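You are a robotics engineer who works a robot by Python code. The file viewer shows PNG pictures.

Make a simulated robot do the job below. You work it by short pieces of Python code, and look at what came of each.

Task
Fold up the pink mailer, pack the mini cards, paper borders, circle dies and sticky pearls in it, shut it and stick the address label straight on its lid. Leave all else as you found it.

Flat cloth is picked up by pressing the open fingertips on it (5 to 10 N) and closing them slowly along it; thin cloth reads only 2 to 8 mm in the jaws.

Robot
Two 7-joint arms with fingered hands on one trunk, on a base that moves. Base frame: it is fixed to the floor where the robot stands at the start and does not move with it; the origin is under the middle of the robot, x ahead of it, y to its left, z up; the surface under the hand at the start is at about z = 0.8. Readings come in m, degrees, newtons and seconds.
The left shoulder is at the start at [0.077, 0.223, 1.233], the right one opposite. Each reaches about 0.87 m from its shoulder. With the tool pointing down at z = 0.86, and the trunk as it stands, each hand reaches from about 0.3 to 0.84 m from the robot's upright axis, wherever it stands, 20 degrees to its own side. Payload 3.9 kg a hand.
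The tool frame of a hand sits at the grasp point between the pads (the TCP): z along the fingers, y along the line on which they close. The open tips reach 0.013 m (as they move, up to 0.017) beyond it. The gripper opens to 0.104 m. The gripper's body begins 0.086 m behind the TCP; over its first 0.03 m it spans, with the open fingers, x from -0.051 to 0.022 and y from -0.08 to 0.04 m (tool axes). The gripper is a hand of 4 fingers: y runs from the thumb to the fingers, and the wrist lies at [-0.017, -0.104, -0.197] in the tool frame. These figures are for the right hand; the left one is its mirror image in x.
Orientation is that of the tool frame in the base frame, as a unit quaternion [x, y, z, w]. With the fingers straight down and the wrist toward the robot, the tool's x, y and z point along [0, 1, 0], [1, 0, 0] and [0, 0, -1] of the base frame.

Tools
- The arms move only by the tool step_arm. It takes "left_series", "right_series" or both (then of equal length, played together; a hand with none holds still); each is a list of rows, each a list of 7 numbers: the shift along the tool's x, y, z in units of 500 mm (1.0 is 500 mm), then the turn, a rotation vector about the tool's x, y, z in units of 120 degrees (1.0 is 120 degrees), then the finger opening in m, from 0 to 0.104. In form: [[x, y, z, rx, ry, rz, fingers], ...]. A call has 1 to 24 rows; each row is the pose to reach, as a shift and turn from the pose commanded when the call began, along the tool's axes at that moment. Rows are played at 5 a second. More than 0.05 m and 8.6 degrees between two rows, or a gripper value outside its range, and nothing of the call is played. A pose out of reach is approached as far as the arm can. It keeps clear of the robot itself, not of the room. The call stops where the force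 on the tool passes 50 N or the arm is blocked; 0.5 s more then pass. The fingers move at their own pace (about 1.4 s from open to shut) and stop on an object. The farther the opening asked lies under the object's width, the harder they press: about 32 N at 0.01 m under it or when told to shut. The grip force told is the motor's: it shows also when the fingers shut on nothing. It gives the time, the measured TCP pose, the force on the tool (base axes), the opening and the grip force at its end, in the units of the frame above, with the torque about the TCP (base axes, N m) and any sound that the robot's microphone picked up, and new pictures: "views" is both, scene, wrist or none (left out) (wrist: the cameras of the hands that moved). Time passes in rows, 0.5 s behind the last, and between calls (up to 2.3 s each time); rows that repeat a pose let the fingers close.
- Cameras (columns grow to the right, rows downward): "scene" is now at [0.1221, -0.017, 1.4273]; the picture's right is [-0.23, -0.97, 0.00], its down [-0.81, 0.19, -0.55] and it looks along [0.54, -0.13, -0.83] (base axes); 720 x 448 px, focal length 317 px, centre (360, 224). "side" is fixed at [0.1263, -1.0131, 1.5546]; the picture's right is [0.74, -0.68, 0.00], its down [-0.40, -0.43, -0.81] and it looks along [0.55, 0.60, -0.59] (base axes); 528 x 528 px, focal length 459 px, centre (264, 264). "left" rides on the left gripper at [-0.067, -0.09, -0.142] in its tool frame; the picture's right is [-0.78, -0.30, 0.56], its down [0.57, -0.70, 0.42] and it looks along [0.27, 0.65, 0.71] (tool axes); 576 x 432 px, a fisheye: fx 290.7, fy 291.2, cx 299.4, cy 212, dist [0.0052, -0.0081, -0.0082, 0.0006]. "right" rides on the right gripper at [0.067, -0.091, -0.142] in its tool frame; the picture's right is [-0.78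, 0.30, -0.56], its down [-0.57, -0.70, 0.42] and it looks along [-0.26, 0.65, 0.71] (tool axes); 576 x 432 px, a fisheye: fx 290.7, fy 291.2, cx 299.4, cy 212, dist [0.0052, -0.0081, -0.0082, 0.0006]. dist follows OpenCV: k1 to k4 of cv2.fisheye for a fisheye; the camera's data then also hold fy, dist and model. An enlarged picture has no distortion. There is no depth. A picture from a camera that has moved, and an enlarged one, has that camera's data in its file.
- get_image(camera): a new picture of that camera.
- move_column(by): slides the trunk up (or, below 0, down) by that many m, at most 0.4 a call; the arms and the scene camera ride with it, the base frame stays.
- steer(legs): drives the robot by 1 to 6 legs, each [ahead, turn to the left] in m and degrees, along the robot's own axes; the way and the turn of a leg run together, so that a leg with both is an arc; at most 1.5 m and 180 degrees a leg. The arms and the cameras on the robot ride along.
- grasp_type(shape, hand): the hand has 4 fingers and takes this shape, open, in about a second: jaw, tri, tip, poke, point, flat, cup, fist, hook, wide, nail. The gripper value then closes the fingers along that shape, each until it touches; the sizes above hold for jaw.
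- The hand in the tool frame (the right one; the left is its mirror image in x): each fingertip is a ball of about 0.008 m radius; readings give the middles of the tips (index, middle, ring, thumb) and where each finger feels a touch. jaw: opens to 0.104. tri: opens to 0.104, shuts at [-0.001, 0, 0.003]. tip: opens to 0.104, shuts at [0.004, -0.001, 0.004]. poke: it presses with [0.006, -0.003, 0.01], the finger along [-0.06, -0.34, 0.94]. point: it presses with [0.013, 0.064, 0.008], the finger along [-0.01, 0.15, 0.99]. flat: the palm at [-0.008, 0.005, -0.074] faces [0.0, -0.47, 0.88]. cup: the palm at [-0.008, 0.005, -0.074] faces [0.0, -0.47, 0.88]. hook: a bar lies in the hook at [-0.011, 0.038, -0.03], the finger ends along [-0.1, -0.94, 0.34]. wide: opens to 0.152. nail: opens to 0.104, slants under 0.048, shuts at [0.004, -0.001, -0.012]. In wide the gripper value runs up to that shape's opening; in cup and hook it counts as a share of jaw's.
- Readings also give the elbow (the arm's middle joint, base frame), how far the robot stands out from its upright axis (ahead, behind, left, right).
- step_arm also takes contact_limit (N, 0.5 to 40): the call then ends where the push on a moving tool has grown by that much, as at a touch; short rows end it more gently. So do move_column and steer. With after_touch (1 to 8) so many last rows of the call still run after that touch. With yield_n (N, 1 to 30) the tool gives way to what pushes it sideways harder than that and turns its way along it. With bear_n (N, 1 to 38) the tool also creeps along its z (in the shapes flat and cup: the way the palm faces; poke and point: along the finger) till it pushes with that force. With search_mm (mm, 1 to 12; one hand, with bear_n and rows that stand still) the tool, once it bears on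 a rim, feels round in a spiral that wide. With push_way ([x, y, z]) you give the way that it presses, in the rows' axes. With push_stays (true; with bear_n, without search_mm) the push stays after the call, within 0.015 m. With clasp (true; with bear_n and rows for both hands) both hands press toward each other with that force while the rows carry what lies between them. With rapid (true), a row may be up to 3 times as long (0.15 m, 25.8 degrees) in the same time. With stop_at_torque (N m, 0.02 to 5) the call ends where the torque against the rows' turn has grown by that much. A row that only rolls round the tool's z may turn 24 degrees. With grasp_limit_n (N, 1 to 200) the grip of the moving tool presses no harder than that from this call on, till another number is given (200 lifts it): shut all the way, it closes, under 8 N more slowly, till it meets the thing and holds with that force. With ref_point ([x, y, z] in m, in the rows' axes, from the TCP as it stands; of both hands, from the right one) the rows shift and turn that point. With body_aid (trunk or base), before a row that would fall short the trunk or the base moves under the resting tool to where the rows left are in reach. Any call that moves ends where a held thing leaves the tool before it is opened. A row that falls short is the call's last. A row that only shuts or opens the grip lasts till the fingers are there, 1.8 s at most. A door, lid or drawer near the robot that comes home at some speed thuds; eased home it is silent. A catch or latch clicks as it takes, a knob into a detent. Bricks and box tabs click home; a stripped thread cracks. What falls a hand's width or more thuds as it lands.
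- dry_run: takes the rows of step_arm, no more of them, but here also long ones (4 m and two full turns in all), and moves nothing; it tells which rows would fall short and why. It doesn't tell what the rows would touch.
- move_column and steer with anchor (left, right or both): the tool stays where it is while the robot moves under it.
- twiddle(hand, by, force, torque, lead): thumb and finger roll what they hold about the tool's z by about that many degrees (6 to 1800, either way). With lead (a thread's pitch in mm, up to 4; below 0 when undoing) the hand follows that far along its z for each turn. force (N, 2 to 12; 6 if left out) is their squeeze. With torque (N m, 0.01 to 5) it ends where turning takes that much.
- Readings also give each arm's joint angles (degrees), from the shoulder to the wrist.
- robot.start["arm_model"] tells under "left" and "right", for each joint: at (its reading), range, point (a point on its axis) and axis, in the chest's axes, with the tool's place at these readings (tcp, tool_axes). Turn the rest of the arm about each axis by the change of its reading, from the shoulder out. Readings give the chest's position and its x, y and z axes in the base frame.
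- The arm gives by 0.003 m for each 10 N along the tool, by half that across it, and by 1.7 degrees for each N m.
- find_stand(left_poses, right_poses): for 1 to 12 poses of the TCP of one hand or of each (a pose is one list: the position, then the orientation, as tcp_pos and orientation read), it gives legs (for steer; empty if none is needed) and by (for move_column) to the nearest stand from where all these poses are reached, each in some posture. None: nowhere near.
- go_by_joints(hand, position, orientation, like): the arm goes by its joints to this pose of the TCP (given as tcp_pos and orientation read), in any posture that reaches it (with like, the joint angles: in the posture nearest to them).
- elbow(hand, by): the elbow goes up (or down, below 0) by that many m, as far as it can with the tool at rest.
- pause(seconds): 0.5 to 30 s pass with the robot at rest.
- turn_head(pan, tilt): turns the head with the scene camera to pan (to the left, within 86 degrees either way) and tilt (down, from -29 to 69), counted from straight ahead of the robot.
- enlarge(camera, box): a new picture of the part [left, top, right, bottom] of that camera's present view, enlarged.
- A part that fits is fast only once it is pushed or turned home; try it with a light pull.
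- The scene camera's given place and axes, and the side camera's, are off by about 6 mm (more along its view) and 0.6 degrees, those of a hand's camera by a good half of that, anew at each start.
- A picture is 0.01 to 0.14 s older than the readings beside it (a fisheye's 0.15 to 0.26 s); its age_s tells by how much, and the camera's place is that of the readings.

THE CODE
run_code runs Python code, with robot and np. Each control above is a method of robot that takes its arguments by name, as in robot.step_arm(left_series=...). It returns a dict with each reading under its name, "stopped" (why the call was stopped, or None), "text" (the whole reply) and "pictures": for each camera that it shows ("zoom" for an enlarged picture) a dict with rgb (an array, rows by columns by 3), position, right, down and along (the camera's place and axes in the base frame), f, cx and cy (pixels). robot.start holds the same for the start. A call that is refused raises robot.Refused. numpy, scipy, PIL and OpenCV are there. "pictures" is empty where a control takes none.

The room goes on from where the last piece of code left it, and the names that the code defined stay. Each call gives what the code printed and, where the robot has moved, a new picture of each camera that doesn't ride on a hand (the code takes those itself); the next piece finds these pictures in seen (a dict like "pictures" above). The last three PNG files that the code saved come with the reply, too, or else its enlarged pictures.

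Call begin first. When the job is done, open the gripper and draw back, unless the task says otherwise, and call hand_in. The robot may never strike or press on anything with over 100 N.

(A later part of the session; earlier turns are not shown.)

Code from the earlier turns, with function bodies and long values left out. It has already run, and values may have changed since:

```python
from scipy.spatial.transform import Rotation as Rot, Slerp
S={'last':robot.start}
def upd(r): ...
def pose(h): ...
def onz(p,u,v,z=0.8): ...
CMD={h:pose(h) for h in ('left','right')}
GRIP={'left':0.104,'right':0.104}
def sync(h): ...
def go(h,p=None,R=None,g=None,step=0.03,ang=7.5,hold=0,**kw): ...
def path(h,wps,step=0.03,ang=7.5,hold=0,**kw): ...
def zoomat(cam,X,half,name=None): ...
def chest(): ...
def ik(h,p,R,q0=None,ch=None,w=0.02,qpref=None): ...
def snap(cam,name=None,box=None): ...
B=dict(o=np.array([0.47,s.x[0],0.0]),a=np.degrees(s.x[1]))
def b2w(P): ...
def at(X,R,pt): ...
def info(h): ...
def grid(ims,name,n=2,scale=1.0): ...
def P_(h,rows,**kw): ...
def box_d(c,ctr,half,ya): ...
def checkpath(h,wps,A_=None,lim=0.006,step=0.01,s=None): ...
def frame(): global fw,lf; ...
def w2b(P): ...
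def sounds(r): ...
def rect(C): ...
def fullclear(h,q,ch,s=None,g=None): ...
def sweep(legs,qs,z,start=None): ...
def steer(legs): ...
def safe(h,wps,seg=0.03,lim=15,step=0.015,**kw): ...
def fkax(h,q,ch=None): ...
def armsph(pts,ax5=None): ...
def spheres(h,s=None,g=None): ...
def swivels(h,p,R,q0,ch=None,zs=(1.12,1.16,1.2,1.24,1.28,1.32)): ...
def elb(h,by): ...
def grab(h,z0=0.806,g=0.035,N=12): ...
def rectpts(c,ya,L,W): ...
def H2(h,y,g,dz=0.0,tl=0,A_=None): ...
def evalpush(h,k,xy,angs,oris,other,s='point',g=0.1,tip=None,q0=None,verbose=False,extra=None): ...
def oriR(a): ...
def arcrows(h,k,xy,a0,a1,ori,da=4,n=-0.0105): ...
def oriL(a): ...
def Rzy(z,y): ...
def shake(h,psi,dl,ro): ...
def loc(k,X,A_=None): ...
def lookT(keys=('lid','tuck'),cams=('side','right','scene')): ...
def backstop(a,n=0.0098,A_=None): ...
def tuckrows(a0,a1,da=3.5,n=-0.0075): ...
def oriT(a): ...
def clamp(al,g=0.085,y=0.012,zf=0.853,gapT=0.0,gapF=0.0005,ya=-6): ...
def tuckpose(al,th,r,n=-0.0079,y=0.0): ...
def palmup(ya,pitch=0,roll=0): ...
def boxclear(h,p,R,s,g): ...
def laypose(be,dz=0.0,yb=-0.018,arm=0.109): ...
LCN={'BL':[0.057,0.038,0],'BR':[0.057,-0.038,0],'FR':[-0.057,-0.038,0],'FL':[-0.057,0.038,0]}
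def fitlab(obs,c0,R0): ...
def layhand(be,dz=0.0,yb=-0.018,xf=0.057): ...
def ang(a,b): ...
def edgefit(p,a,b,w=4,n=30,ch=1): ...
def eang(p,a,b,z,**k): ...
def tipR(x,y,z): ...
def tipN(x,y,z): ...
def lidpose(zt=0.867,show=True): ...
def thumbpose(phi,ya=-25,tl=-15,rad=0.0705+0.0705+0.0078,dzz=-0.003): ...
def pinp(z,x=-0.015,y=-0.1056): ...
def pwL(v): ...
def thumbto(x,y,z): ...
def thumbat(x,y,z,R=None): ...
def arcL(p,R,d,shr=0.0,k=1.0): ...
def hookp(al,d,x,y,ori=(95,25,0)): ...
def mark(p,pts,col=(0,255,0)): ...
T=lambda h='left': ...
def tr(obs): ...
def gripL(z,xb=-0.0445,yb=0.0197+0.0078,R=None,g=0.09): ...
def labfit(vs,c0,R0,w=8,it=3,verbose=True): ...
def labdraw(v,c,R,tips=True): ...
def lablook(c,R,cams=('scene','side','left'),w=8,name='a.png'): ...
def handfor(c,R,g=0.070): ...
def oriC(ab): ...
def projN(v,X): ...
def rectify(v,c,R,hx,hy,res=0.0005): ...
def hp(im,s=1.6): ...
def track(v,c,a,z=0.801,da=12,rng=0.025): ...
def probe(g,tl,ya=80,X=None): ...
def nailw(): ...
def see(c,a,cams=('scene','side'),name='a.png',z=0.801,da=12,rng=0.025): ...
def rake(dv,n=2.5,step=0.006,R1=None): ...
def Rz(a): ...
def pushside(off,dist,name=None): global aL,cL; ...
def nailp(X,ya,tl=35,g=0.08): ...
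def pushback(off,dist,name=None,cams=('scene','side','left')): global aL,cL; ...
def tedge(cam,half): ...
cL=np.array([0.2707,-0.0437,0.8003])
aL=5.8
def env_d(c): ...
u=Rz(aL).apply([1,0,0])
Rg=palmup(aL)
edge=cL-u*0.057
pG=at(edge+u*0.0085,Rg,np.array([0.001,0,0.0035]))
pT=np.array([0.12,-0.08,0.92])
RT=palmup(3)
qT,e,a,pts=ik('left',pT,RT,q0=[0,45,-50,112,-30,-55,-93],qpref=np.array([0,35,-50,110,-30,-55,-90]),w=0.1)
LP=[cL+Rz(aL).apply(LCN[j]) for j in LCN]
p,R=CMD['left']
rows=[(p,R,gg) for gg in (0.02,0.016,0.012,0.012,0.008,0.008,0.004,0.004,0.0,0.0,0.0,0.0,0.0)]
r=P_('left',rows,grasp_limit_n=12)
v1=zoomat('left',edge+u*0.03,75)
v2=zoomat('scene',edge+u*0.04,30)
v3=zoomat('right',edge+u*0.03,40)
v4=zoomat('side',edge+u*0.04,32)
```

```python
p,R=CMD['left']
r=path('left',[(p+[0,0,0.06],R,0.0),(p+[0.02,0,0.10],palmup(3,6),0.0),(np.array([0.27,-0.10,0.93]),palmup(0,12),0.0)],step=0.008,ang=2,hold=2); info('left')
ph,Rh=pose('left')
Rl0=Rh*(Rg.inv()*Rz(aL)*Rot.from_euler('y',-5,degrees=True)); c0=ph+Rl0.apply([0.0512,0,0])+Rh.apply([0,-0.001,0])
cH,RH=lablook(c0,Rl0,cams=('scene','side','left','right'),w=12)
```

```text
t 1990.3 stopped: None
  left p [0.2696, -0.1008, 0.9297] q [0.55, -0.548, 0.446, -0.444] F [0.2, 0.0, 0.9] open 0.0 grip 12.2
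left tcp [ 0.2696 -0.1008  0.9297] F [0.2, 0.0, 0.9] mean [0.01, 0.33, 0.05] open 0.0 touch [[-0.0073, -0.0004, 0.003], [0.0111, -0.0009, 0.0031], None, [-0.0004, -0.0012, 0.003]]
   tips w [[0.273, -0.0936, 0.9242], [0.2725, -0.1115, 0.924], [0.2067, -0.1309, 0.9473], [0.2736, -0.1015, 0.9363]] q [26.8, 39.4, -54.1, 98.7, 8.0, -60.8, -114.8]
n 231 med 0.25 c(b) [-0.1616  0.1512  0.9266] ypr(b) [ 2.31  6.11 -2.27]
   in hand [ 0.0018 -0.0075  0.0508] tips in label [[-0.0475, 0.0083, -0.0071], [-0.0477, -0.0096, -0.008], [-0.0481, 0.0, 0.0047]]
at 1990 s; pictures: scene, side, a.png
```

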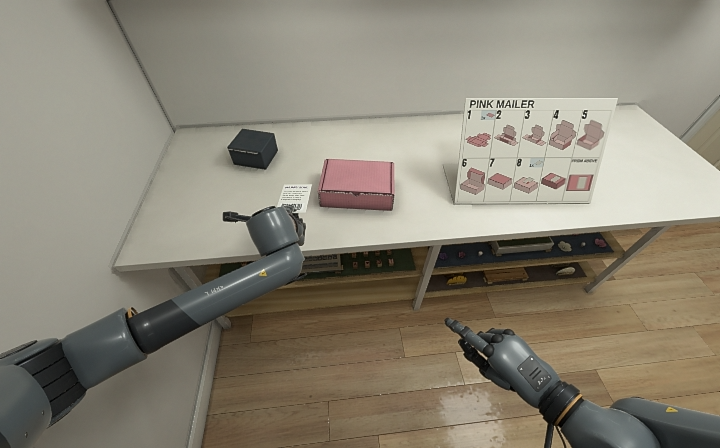

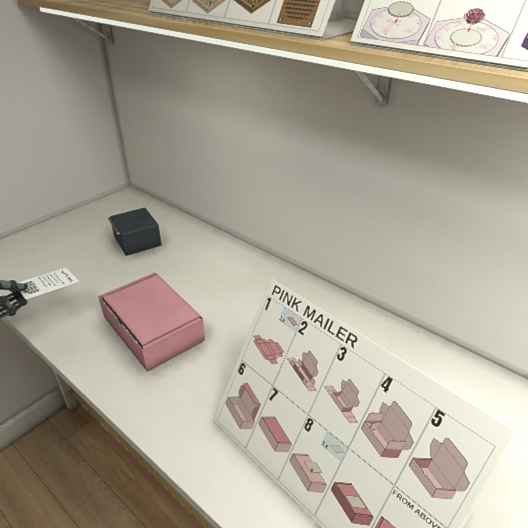

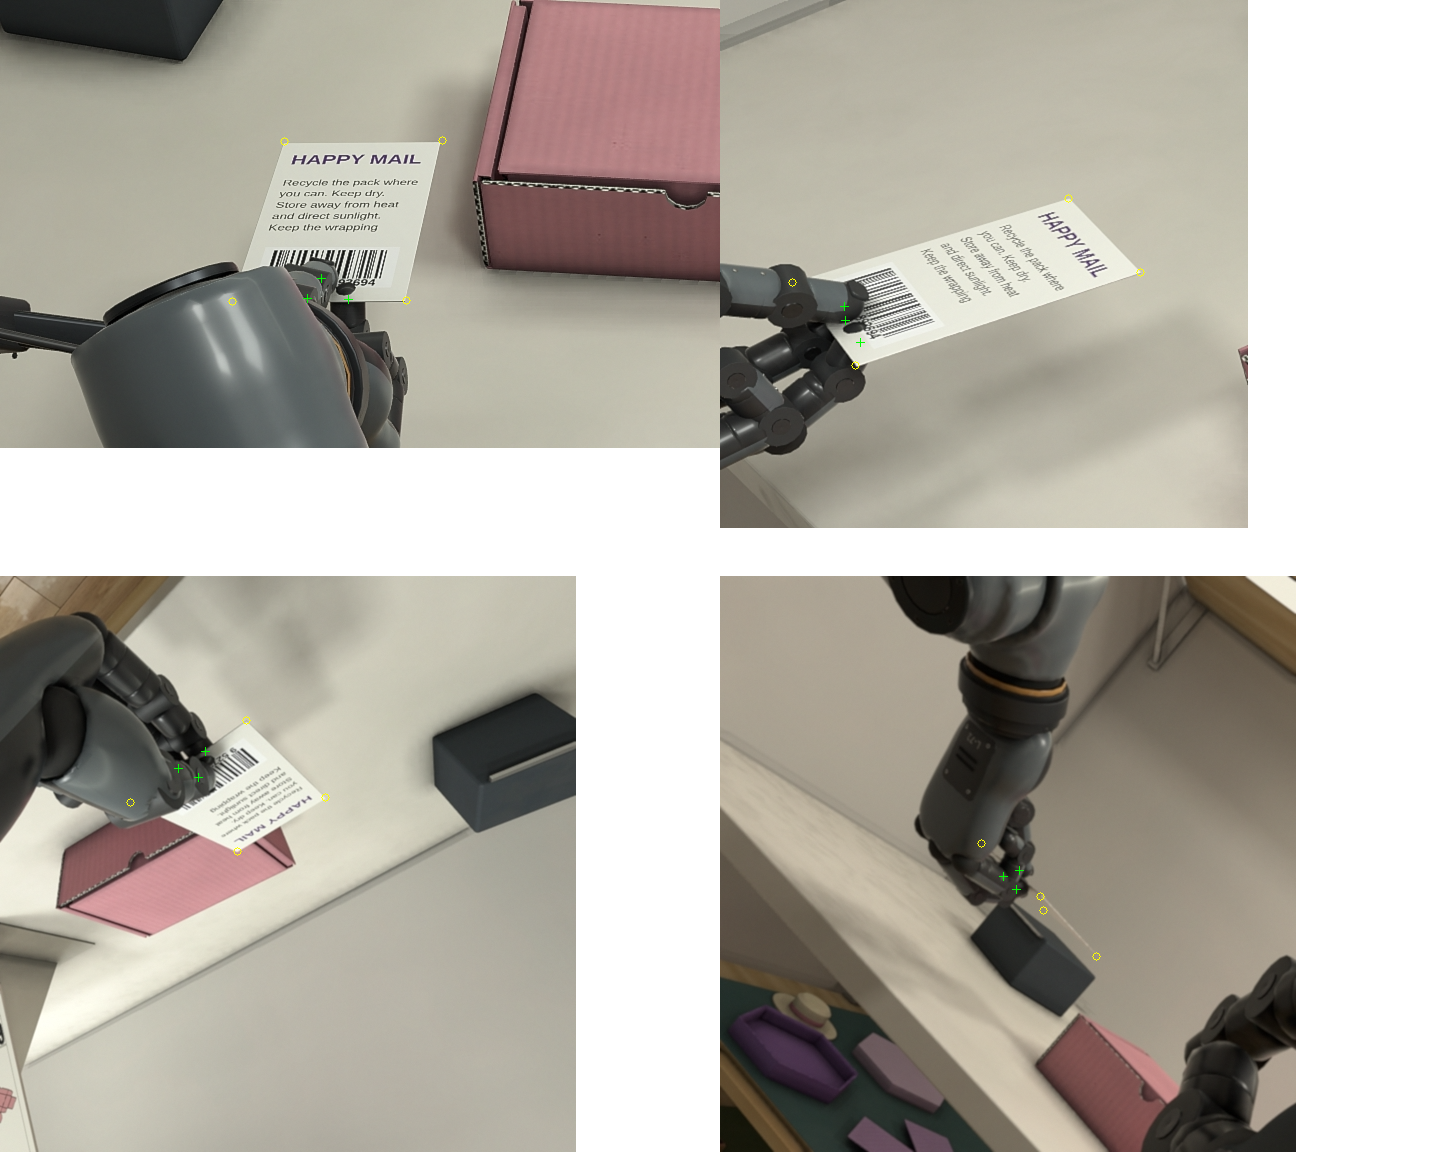

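```python
relp=Rh.inv().apply(cH-ph); relR=Rh.inv()*RH
r=upd(robot.move_column(by=0.065,anchor='left')); sync('left'); sync('right'); print(r['stopped'],r['chest position'],r['left_tcp_pos'],r['right_tcp_pos'])
r=upd(robot.steer(legs=[[0.15,0.0]],anchor='left')); sync('left'); sync('right'); print(r['stopped'],r['robot x, y, heading'],r['left_tcp_pos'],r['left_joint angles'],r['left_elbow'],r['left_grip_force'])
p,R=CMD['left']; r=go('left',p+[0,0,0.02],step=0.008,quiet=True)
sweep([(0.13,0)],{h:S['last'][h+'_joint angles'] for h in('left','right')},chest()[0][2])
r=steer([(0.13,0)]); info('left'); print(r['left_elbow'])
ph,Rh=pose('left')
cH,RH=lablook(ph+Rh.apply(relp),Rh*relR,cams=('scene','side','left','right'),w=10)
```

```text
None [-0.377, -0.2646, 1.3631] [0.2694, -0.101, 0.9276] [-0.0487, -0.473, 0.9825]
None [-0.2321, -0.2631, 0.5] [0.2685, -0.0989, 0.9303] [5.4, 44.2, -59.0, 111.9, -14.4, -59.7, -103.6] [-0.118, 0.1415, 1.1423] 11.8
left {'lid': (72, 'm2', 0), 'table': (112, 'm1', 0), 'box': (66, 'm2', 0)}
right {}
None [-0.1, -0.2634, 0.6] [-0.0962, -0.2624, 1.3655] {}
left tcp [ 0.4011 -0.0967  0.9488] F [0.6, 0.6, -0.7] mean None open 0.0 touch [[-0.0067, -0.0006, 0.0032], [0.0111, -0.0012, 0.002], None, [0.0002, -0.0007, 0.0036]]
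   tips w [[0.4045, -0.0895, 0.9433], [0.404, -0.1074, 0.9431], [0.3383, -0.1269, 0.9666], [0.4045, -0.0966, 0.9553]] q [5.7, 45.6, -58.3, 115.6, -12.6, -62.2, -104.8]
[0.0138, 0.149, 1.1483]
n 273 med 0.26 c(b) [-0.032   0.1626  0.9457] ypr(b) [ 3.2   5.25 -1.3 ]
   in hand [ 0.0024 -0.0074  0.0493] tips in label [[-0.046, 0.0094, -0.0064], [-0.0464, -0.0085, -0.007], [-0.0471, 0.0021, 0.0054]]
at 1998 s; pictures: scene, side, a.png
```

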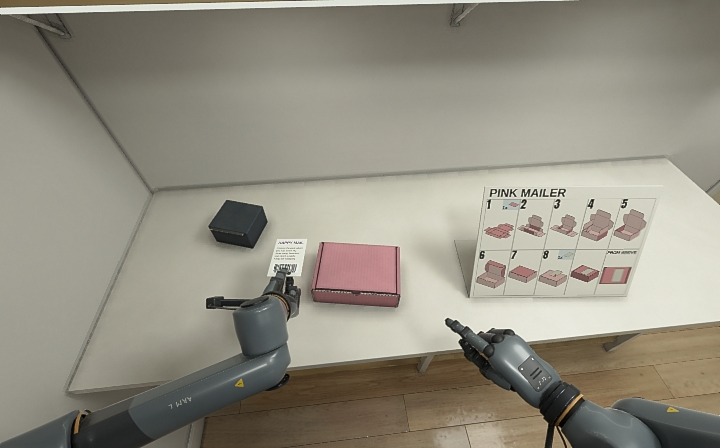

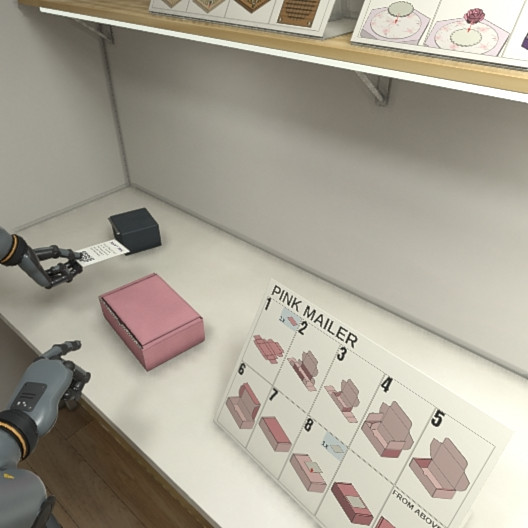

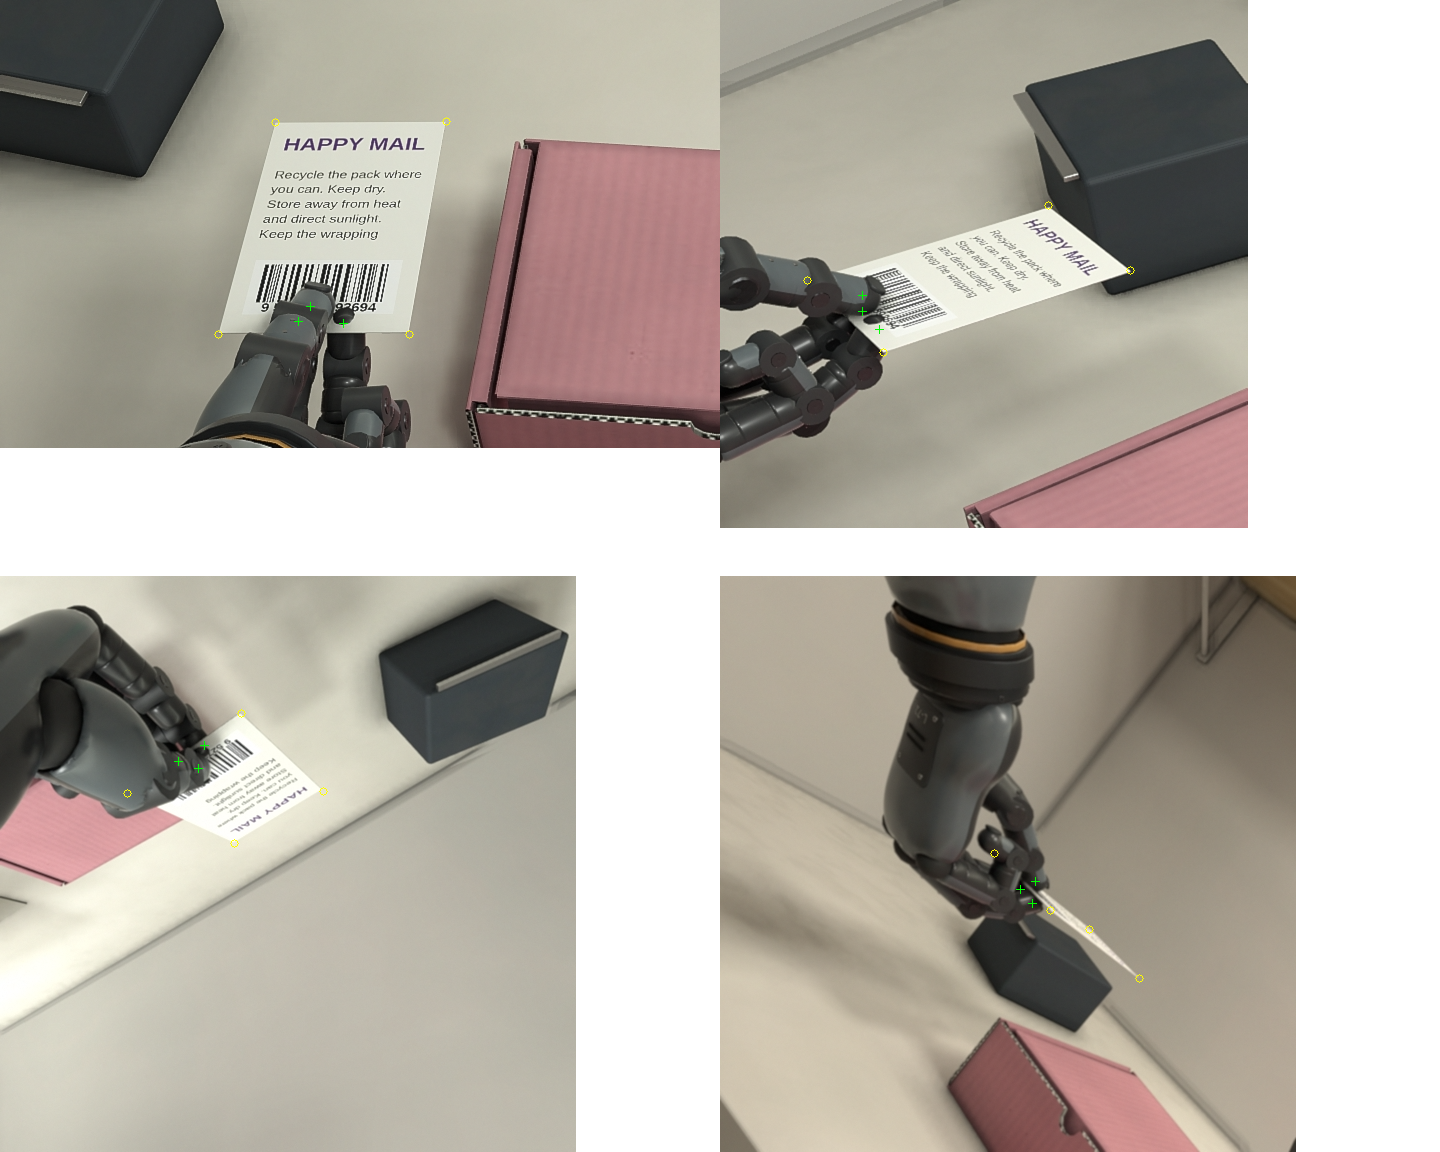

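```python
relp=Rh.inv().apply(cH-ph); relR=Rh.inv()*RH
s1=zoomat('scene',b2w([0,0,0.867]),38); s2=zoomat('side',b2w([0,0,0.86]),56)
s3=snap('scene',None,[560,238,644,292]); s4=snap('side',None,[280,420,390,528])
grid([s1['rgb'],s2['rgb'],s3['rgb'],s4['rgb']],'a.png')
```

```text
at 1998 s; pictures: a.png
```

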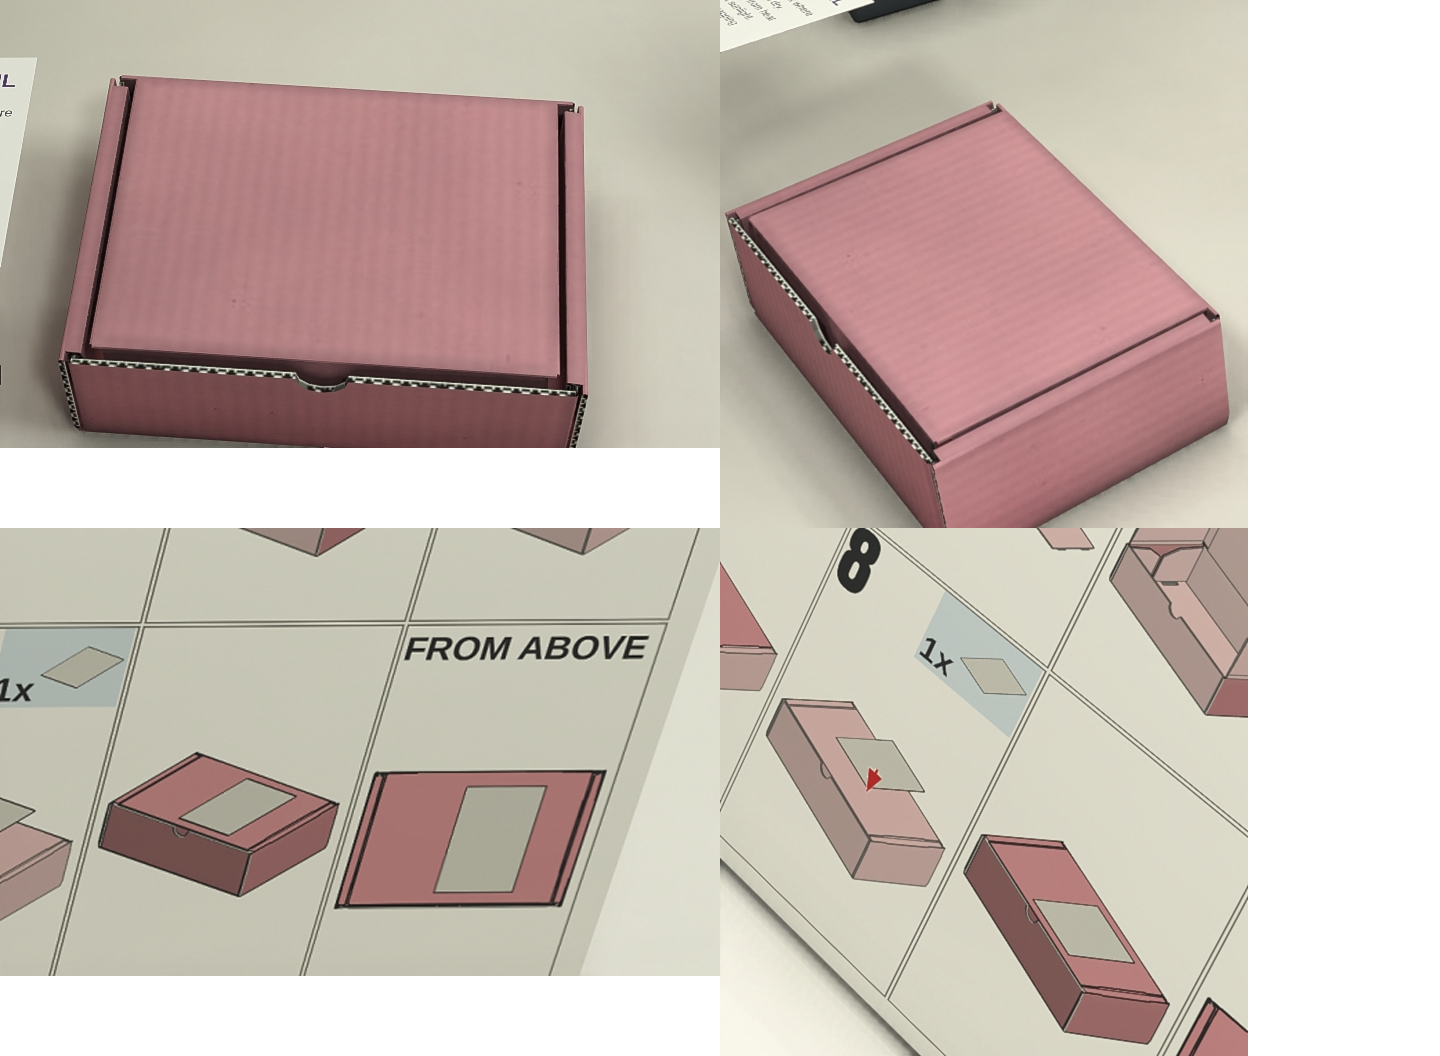

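```python
cs=[(136,78),(558,102),(559,377),(91,347)]; cd=[(283,110),(487,311),(216,445),(30,221)]
LC3=[tr([(s1,*a),(s2,*b)]) for a,b in zip(cs,cd)]
for X in LC3: print(w2b(X).round(4))
for v,cc in((s1,cs),(s2,cd)): rect([onz(v,*a,0.8675) for a in cc])
for nm,a,b in [('front wall top L',(72,358),(12,219)),('front wall top R',(577,393),(212,459))]: print(nm,w2b(tr([(s1,*a),(s2,*b)])).round(4))
def layhand(be,dz=0.0,yb=-0.018,xf=0.057,zt=0.867):
    Rl=Rot.from_euler('ZY',[B['a'],be],degrees=True); c=b2w([xf,yb,zt+dz])-Rl.apply([0.057,0,0]); Rh=Rl*relR.inv()
    return c-Rh.apply(relp),Rh
for be in (12,14,16,18,20,22):
    p,R=layhand(be); print(be,w2b(p).round(4),'pitch %.1f'%np.degrees(np.arcsin(-R.apply([0,0,1])[2])),[boxclear('left',p,R,'tri',g) for g in (0,0.008,0.016)])
```

```text
[0.0725 0.0987 0.8676]
[ 0.0728 -0.0974  0.8663]
[-0.0668 -0.0971  0.8675]
[-0.0668  0.098   0.8667]
centre [ 0.4763 -0.2628  0.8675] len 0.1955 wid 0.1398 yaw -3.3 -3.3
centre [ 0.4753 -0.2636  0.8675] len 0.1962 wid 0.1389 yaw -3.6 -3.5
front wall top L [-0.0729  0.105   0.8669]
front wall top R [-0.0729 -0.1044  0.8678]
12 [-0.0478 -0.0159  0.8878] pitch 18.8 [(np.float64(-9.0), 'm1'), (np.float64(-9.0), 'm1'), (np.float64(-9.0), 'm1')]
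14 [-0.0471 -0.0159  0.8915] pitch 20.8 [(np.float64(-6.7), 'm1'), (np.float64(-9.0), 'm1'), (np.float64(-9.0), 'm1')]
16 [-0.0461 -0.0159  0.8951] pitch 22.8 [(np.float64(-2.0), 'm1'), (np.float64(-5.0), 'm1'), (np.float64(-7.8), 'm1')]
18 [-0.0451 -0.0159  0.8987] pitch 24.8 [(np.float64(2.5), 'm1'), (np.float64(-0.2), 'm1'), (np.float64(-3.1), 'm1')]
20 [-0.0439 -0.0159  0.9022] pitch 26.8 [(np.float64(7.2), 'm1'), (np.float64(4.5), 'm1'), (np.float64(1.2), 'm2')]
22 [-0.0426 -0.0159  0.9057] pitch 28.8 [(np.float64(11.9), 'm1'), (np.float64(8.7), 'm2'), (np.float64(5.3), 'm2')]
at 1998 s; pictures: none, as the robot has not moved
```

```python
B['o']=np.array([0.4730,-0.2630,0.]); B['a']=-3.4; frame()
p,R=layhand(22,0.02,xf=0.061)
p0,R0=CMD['left']
w=[(np.array([0.405,-0.18,0.96]),palmup(-2,22),0.0),(p+[0,0,0.015],R,0.0),(p,R,0.0)]
print(checkpath('left',w,lim=0.05))
r=path('left',w,step=0.01,ang=2,hold=3); info('left'); print(r['left_elbow'])
r=upd(robot.pause(seconds=0.5))
ph,Rh=pose('left')
cH,RH=lablook(ph+Rh.apply(relp),Rh*relR,cams=('scene','side','left','right'),w=10)
print([w2b(cH+RH.apply(LCN[k])).round(4).tolist() for k in LCN])
```

```text
{'lid': (26.8, 'm1'), 'tuck': (28.0, 'm1'), 'F': (31.8, 'm1')}
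t 2003.4 stopped: None
  left p [0.4302, -0.2779, 0.9269] q [-0.586, 0.629, -0.365, 0.357] F [0.1, 0.2, 0.9] open 0.0 grip 12.1
left tcp [ 0.4302 -0.2779  0.9269] F [0.1, 0.2, 0.9] mean [0.16, -0.26, 0.33] open 0.0 touch [[-0.0062, -0.001, 0.0033], [0.0103, -0.0008, 0.0031], None, [0.0001, -0.0004, 0.0032]]
   tips w [[0.4324, -0.2707, 0.9209], [0.4307, -0.2885, 0.9204], [0.3732, -0.3055, 0.9611], [0.4371, -0.2788, 0.9317]] q [27.5, 15.9, -65.1, 93.4, 8.1, -80.7, -111.8]
[0.1226, 0.0053, 1.1173]
n 165 med 0.15 c(b) [ 0.0067 -0.0188  0.9089] ypr(b) [ 0.35 22.1   0.02]
   in hand [ 0.0017 -0.0073  0.0513] tips in label [[-0.0478, 0.0089, -0.0064], [-0.0483, -0.009, -0.0071], [-0.0471, 0.001, 0.0057]]
[[0.0593, 0.0196, 0.8874], [0.0597, -0.0564, 0.8874], [-0.0459, -0.0571, 0.9303], [-0.0464, 0.0189, 0.9303]]
at 2004 s; pictures: scene, side, a.png
```

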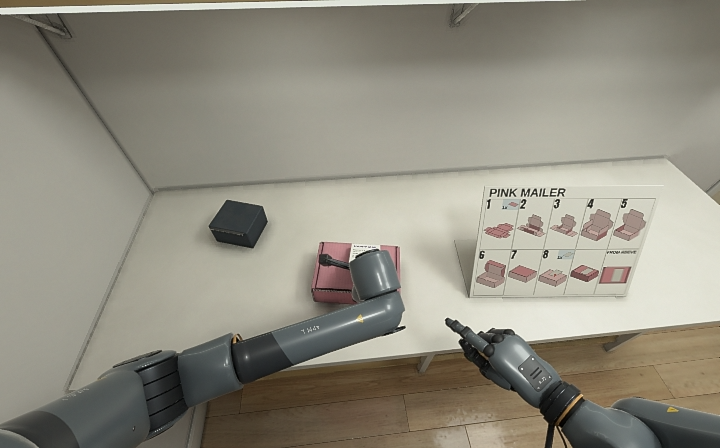

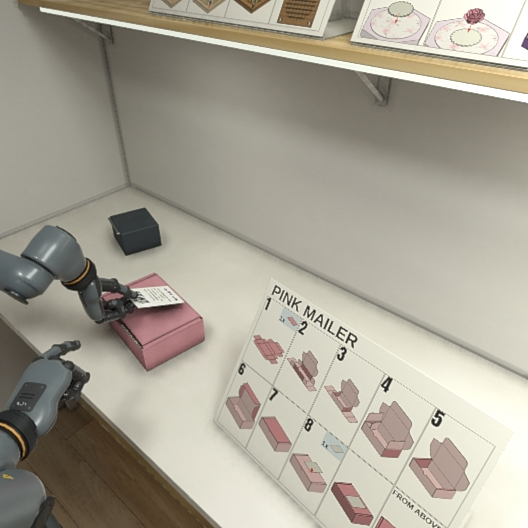

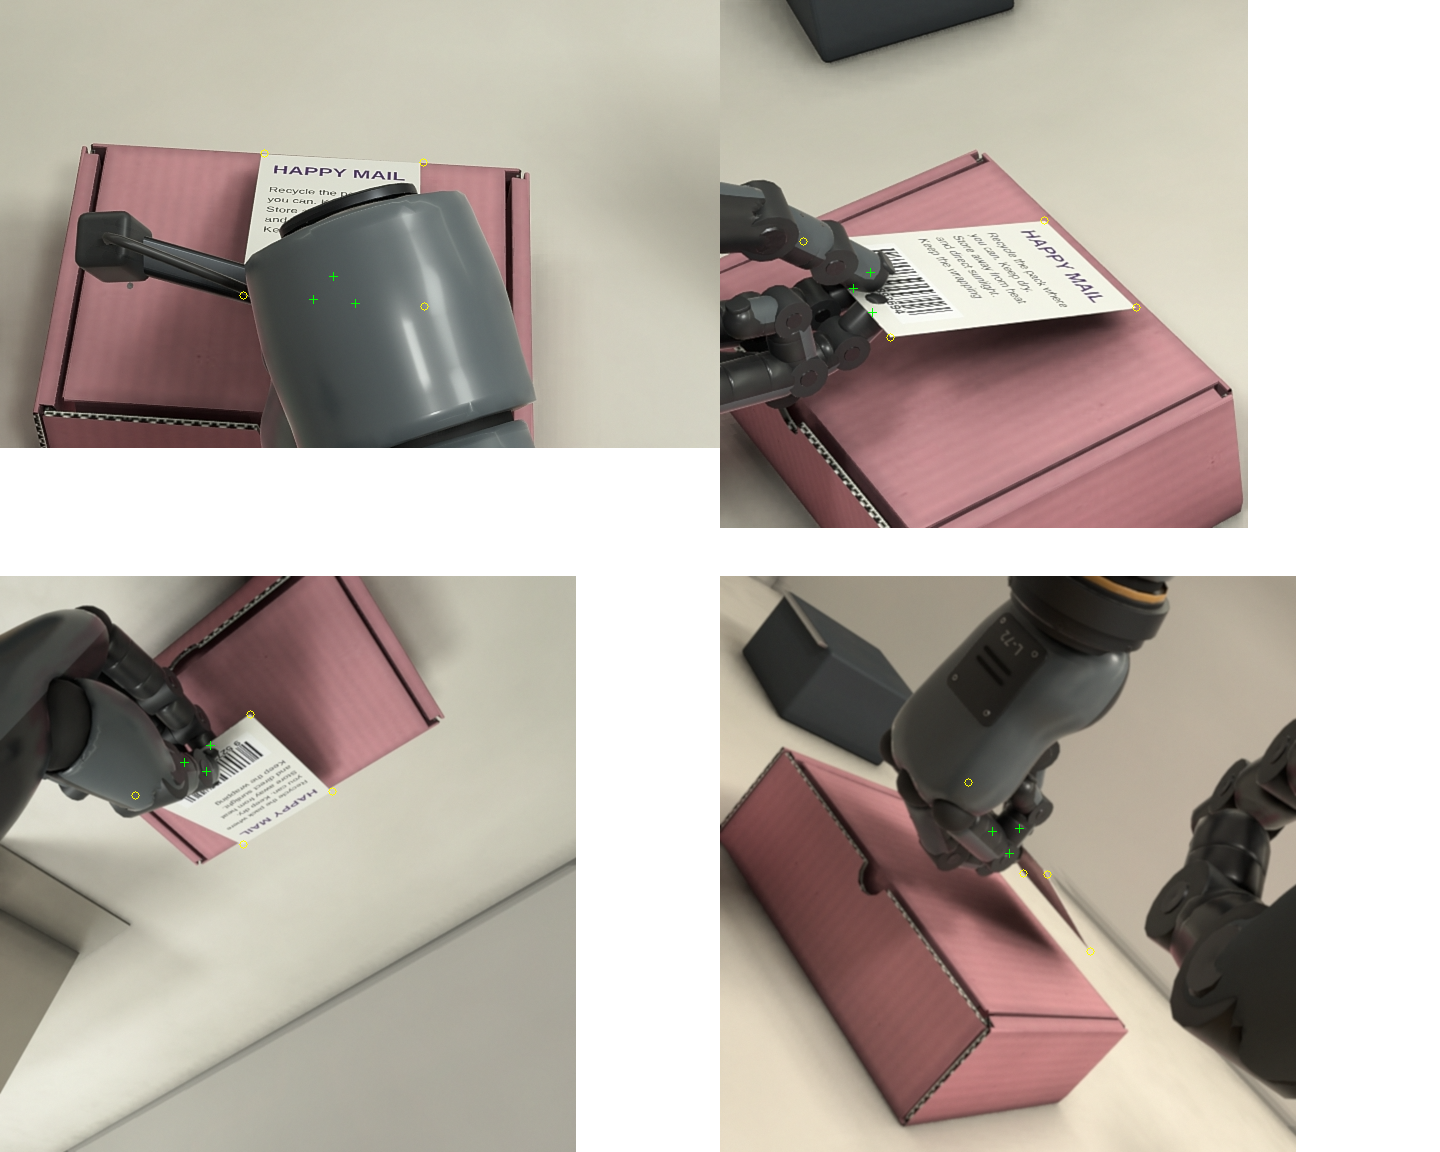

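```python
relp=Rh.inv().apply(cH-ph); relR=Rh.inv()*RH
for dz in (0.003,-0.001,-0.004):
    p,R=layhand(22,dz,xf=0.061)
    r=path('left',[(p,R,0.0)],step=0.002,ang=1,hold=3,quiet=True); r=upd(robot.pause(seconds=0.5))
    ph,Rh=pose('left'); print('dz',dz,r.get('left_mean force'),w2b(ph).round(4))
    cH,RH=lablook(ph+Rh.apply(relp),Rh*relR,cams=('scene','side','left','right'),w=9,name='a.png' if dz<-0.002 else None)
    print('   ',[w2b(cH+RH.apply(LCN[k])).round(4).tolist() for k in LCN])
```

```text
dz 0.003 [0.05, -0.31, 0.19] [-0.0409 -0.0164  0.9093]
n 197 med 0.27 c(b) [ 0.0054 -0.0208  0.8925] ypr(b) [-1.   21.8  -1.32]
   in hand [ 0.0043 -0.0074  0.0487] tips in label [[-0.0454, 0.0112, -0.0063], [-0.0457, -0.0067, -0.0073], [-0.0446, 0.0031, 0.0056]]
    [[0.0586, 0.0162, 0.8705], [0.058, -0.0598, 0.8721], [-0.0479, -0.0579, 0.9144], [-0.0472, 0.0181, 0.9128]]
dz -0.001 [-0.29, -0.14, -0.2] [-0.0427 -0.0181  0.9065]
n 207 med 0.30 c(b) [ 0.006  -0.0203  0.89  ] ypr(b) [-0.8  19.88 -0.95]
   in hand [ 0.002  -0.0088  0.0507] tips in label [[-0.0478, 0.009, -0.006], [-0.0481, -0.0089, -0.0069], [-0.0465, 0.001, 0.0059]]
    [[0.0599, 0.0169, 0.87], [0.0593, -0.059, 0.8712], [-0.0479, -0.0575, 0.91], [-0.0473, 0.0184, 0.9088]]
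dz -0.004 [0.16, -0.09, 0.21] [-0.0415 -0.0181  0.9036]
n 243 med 0.26 c(b) [ 0.0062 -0.02    0.8886] ypr(b) [-0.36 18.58 -0.62]
   in hand [ 0.0016 -0.0096  0.0491] tips in label [[-0.0464, 0.0089, -0.0061], [-0.0469, -0.0089, -0.007], [-0.0464, 0.0006, 0.0052]]
    [[0.0603, 0.0177, 0.8701], [0.0601, -0.0583, 0.8709], [-0.0479, -0.0576, 0.9072], [-0.0477, 0.0184, 0.9064]]
at 2010 s; pictures: scene, side, a.png
```

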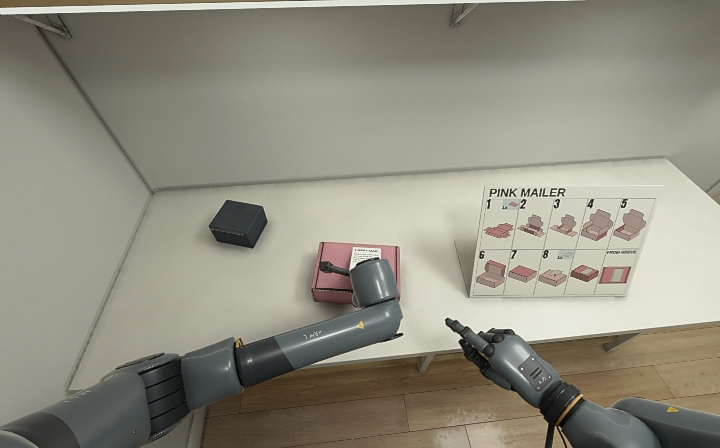

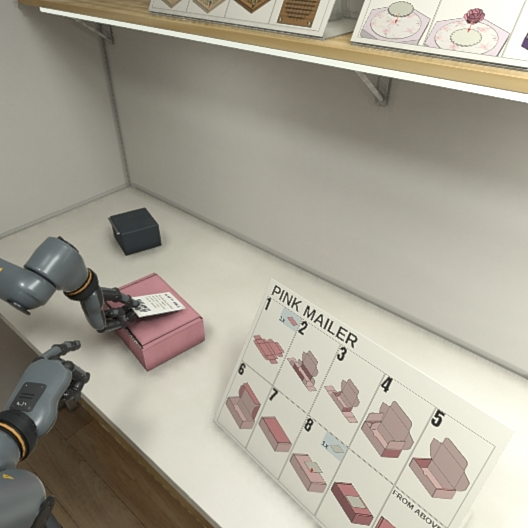

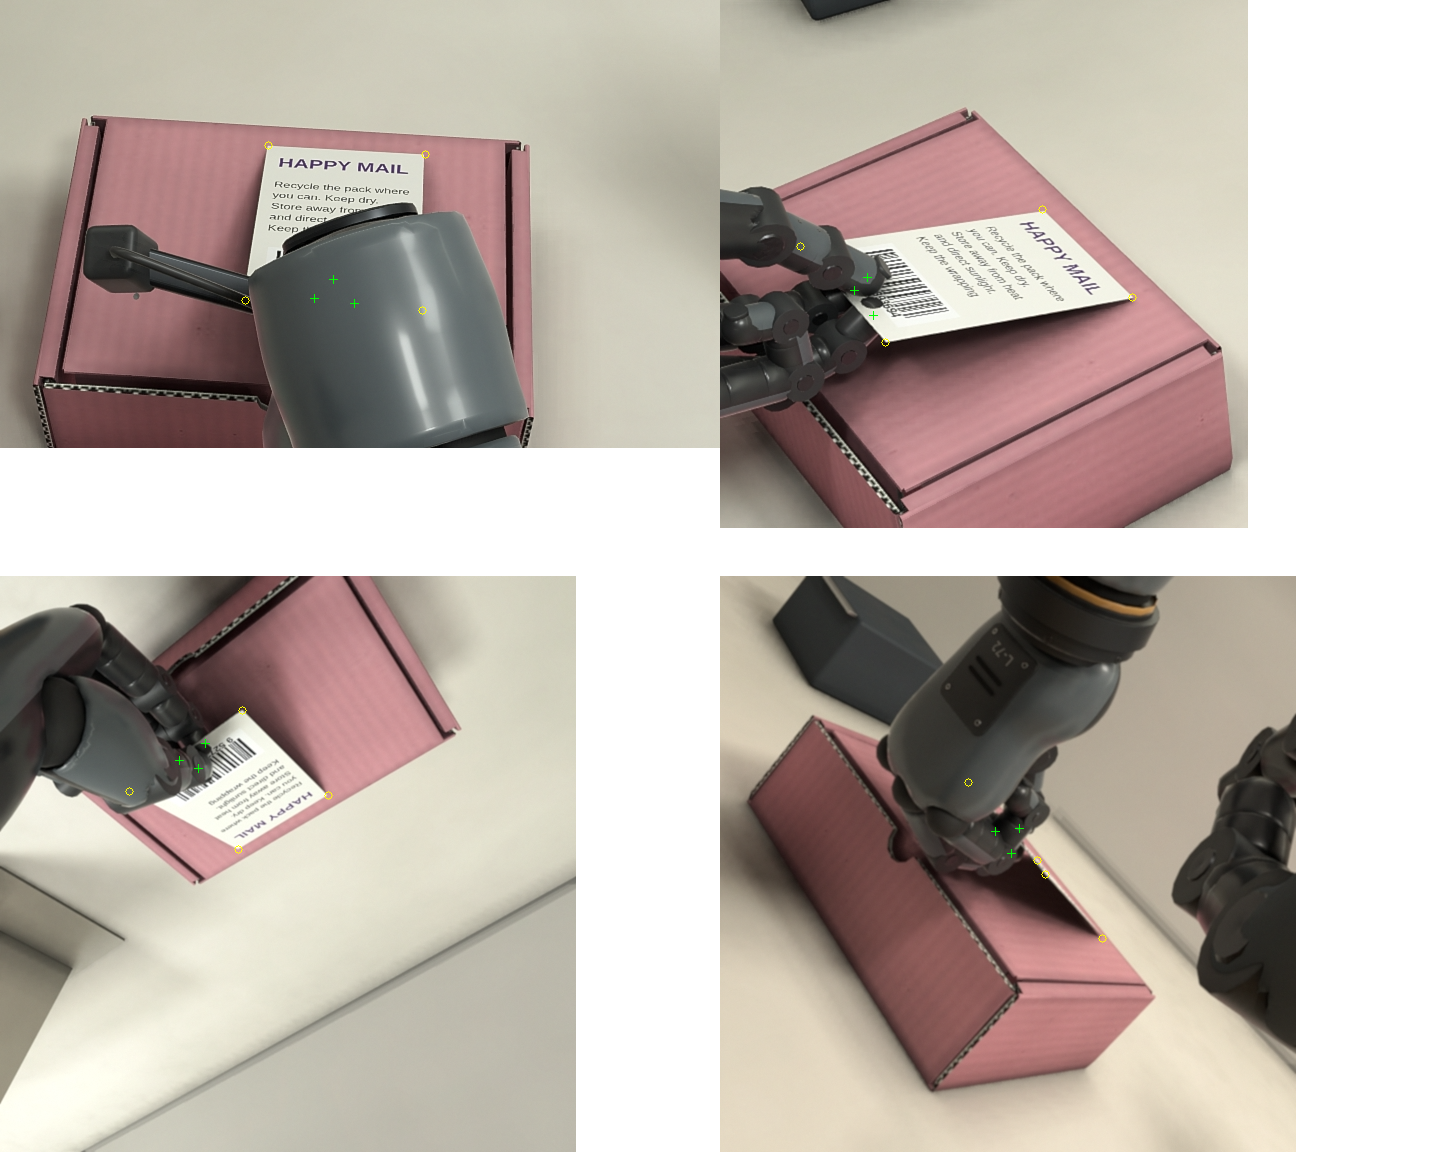

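```python
ZT=0.869
def fmid():
    ft=np.array(S['last']['left_fingertips']); return (ft[0]+ft[1])/2
def rest(be,pitch,s,xf=0.0602,yb=-0.0195,g=None,ft=None,dx=0.0,dz=0.0):
    b=np.radians(be); C=b2w([xf-s*np.cos(b)-0.0082*np.sin(b)+dx,yb,ZT+s*np.sin(b)-0.0082*np.cos(b)+dz])
    R=palmup(B['a'],pitch); return (at(C,R,fmid() if ft is None else ft),R,GRIP['left'] if g is None else g)
def state(name='a.png',w=9,be=None):
    global cH,RH
    upd(robot.pause(seconds=0.5))
    if be is not None:
        RH=Rot.from_euler('ZY',[B['a'],be],degrees=True); cH=b2w([XF,YB,ZT+0.001])-RH.apply([0.057,0,0])
    cH,RH=lablook(cH,RH,cams=('scene','side','left','right'),w=w,name=name)
    print('   corners',[w2b(cH+RH.apply(LCN[k])).round(4).tolist() for k in LCN]); print('   tips b',[w2b(t).round(4).tolist() for t in T()],S['last'].get('left_touch'),S['last'].get('left_mean force'))
XF,YB=0.0602,-0.020
p,R=CMD['left']
r=P_('left',[(p,R,0.0)]*4,grasp_limit_n=4,quiet=True); print(r['left_grip_force'],r['left_fingertips'],r['stopped'])
r=P_('left',[(p,R,0.007)]*4,quiet=True); print(r['left_opening'],r['left_fingertips'],r['stopped'])
state(be=15.7)
```

```text
4.0 [[-0.0072, 0.0046, 0.0045], [0.0107, 0.005, 0.004], [0.0305, -0.0061, -0.0632], [-0.0012, -0.0077, 0.0039]] None
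0.0062 [[-0.0075, 0.0111, 0.0042], [0.0103, 0.0106, 0.0045], [0.0301, -0.0069, -0.0543], [-0.0003, -0.0122, 0.0028]] None
n 272 med 0.31 c(b) [ 0.0059 -0.0197  0.8864] ypr(b) [-0.84 16.55  0.37]
   in hand [ 0.0014 -0.0074  0.0498] tips in label [[-0.0485, 0.0086, -0.0086], [-0.048, -0.0092, -0.0084], [-0.045, 0.0011, 0.0144]]
   corners [[0.0611, 0.0175, 0.8704], [0.0599, -0.0585, 0.8699], [-0.0494, -0.0569, 0.9024], [-0.0481, 0.0191, 0.9028]]
   tips b [[-0.0429, -0.0103, 0.892], [-0.0426, -0.0281, 0.8919], [-0.0331, -0.0181, 0.913]] None [0.0, -0.06, -0.37]
at 2014 s; pictures: scene, side, a.png
```

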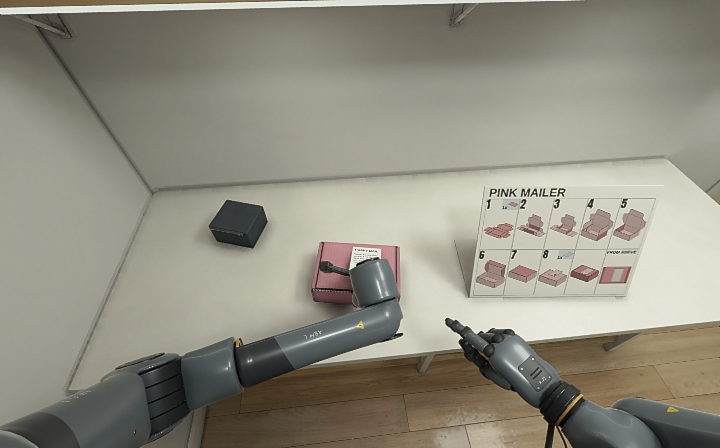

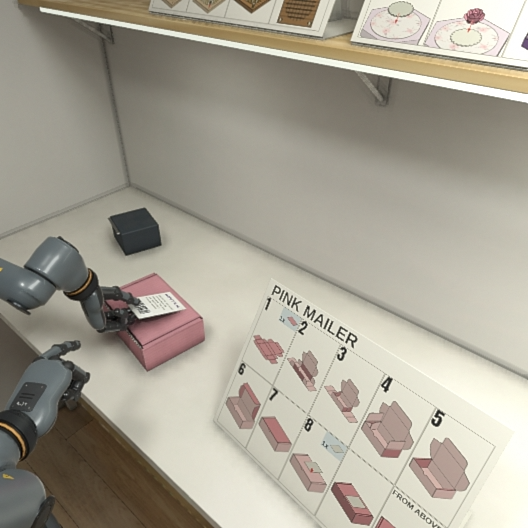

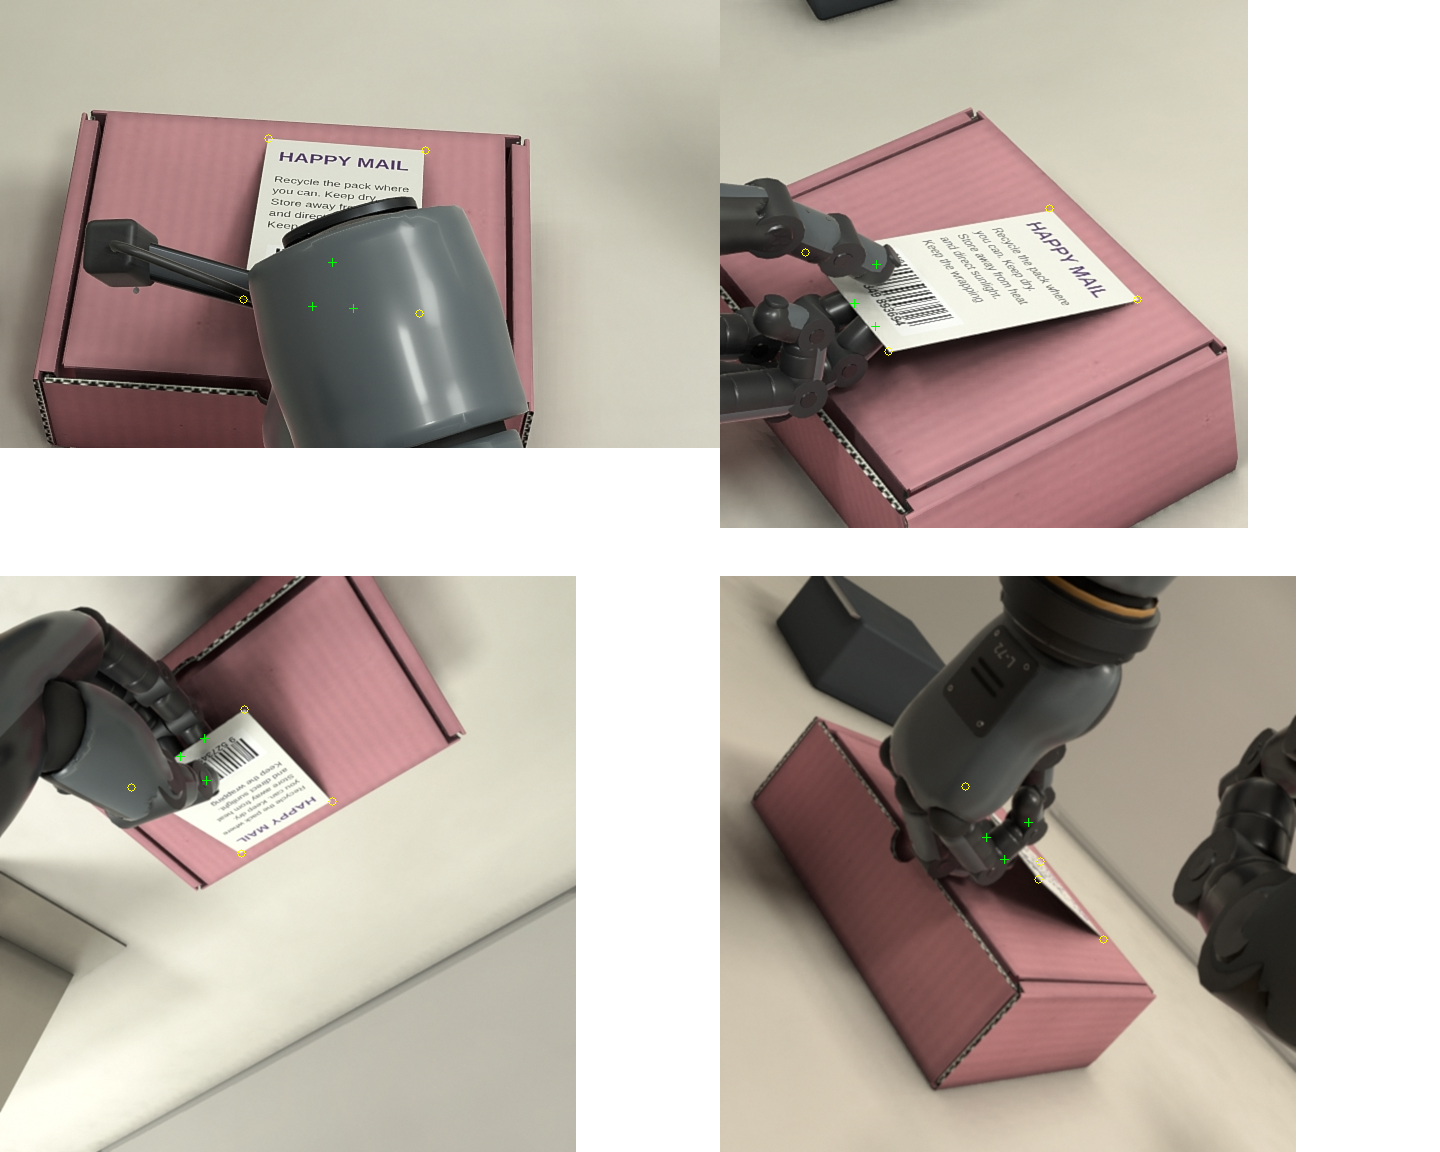

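```python
ZT=0.8695
def seq(a,b,n):
    return [rest(*(np.array(a)+(np.array(b)-np.array(a))*t),xf=XF,yb=-0.0192) for t in np.linspace(0,1,n+1)[1:]]
XF=0.0605
w0=rest(16.6,28.8,0.1052,xf=XF,yb=-0.0192); print(w0[0]-CMD['left'][0],np.degrees((w0[1].inv()*CMD['left'][1]).magnitude()))
for be,pt,s,g in [(16.5,29,0.105,0.007),(15.5,40,0.1063,0.007),(13,40,0.1063,0.015),(12.5,52,0.1075,0.015),(11.5,52,0.1075,0.022),(10.2,62,0.108,0.022)]:
    p,R,_=rest(be,pt,s,ft=np.array([0.001,0.008+g/2,0.0044])); c,rr,nm=spheres('left','tri',g); d=box_d(p+R.apply(c),b2w([0,0,0.8345]),np.array([0.0755,0.111,0.0345]),B['a'])-rr
    print(be,pt,g,[(nm[i],round(d[i]*1000,1)) for i in np.argsort(d)[:2]],'tip z %.4f'%(p+R.apply([0.001,0.008+g/2,0.0044]))[2])
rows=seq((16.6,28.8,0.1052),(15.8,41,0.1063),8)
r=P_('left',rows+rows[-1:],quiet=True); print(r['stopped'])
p,R=CMD['left']; r=P_('left',[(p,R,0.015)]*4,quiet=True); print(r['left_opening'],r['left_fingertips'],r['stopped'])
state(be=13.7)
```

```text
[-0.0009 -0.0013  0.0009] 1.2733186546071242
16.5 29 0.007 [('m2', np.float64(6.3)), ('m1', np.float64(6.4))] tip z 0.8915
15.5 40 0.007 [('m2', np.float64(7.6)), ('m1', np.float64(8.7))] tip z 0.8900
13 40 0.015 [('m2', np.float64(3.3)), ('m1', np.float64(4.5))] tip z 0.8854
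12.5 52 0.015 [('m2', np.float64(6.0)), ('m2', np.float64(7.3))] tip z 0.8848
11.5 52 0.022 [('m2', np.float64(4.5)), ('m2', np.float64(5.6))] tip z 0.8829
10.2 62 0.022 [('mtip', np.float64(3.4)), ('m2', np.float64(4.3))] tip z 0.8806
None
0.0158 [[-0.0078, 0.0155, 0.0042], [0.0107, 0.0153, 0.0042], [0.0301, -0.0069, -0.0543], [-0.0002, -0.0157, 0.0026]] None
n 225 med 0.16 c(b) [ 0.0062 -0.0219  0.8844] ypr(b) [-0.51 13.75  0.18]
   in hand [ 0.002  -0.0188  0.0502] tips in label [[-0.0567, 0.0095, -0.0095], [-0.0565, -0.009, -0.0093], [-0.0438, 0.0021, 0.019]]
   corners [[0.0619, 0.0156, 0.871], [0.0611, -0.0604, 0.8707], [-0.0496, -0.0594, 0.8978], [-0.0488, 0.0166, 0.8981]]
   tips b [[-0.0511, -0.0118, 0.8886], [-0.051, -0.0303, 0.8888], [-0.0319, -0.0195, 0.9133]] None [-0.22, -0.3, -0.14]
at 2017 s; pictures: scene, side, a.png
```

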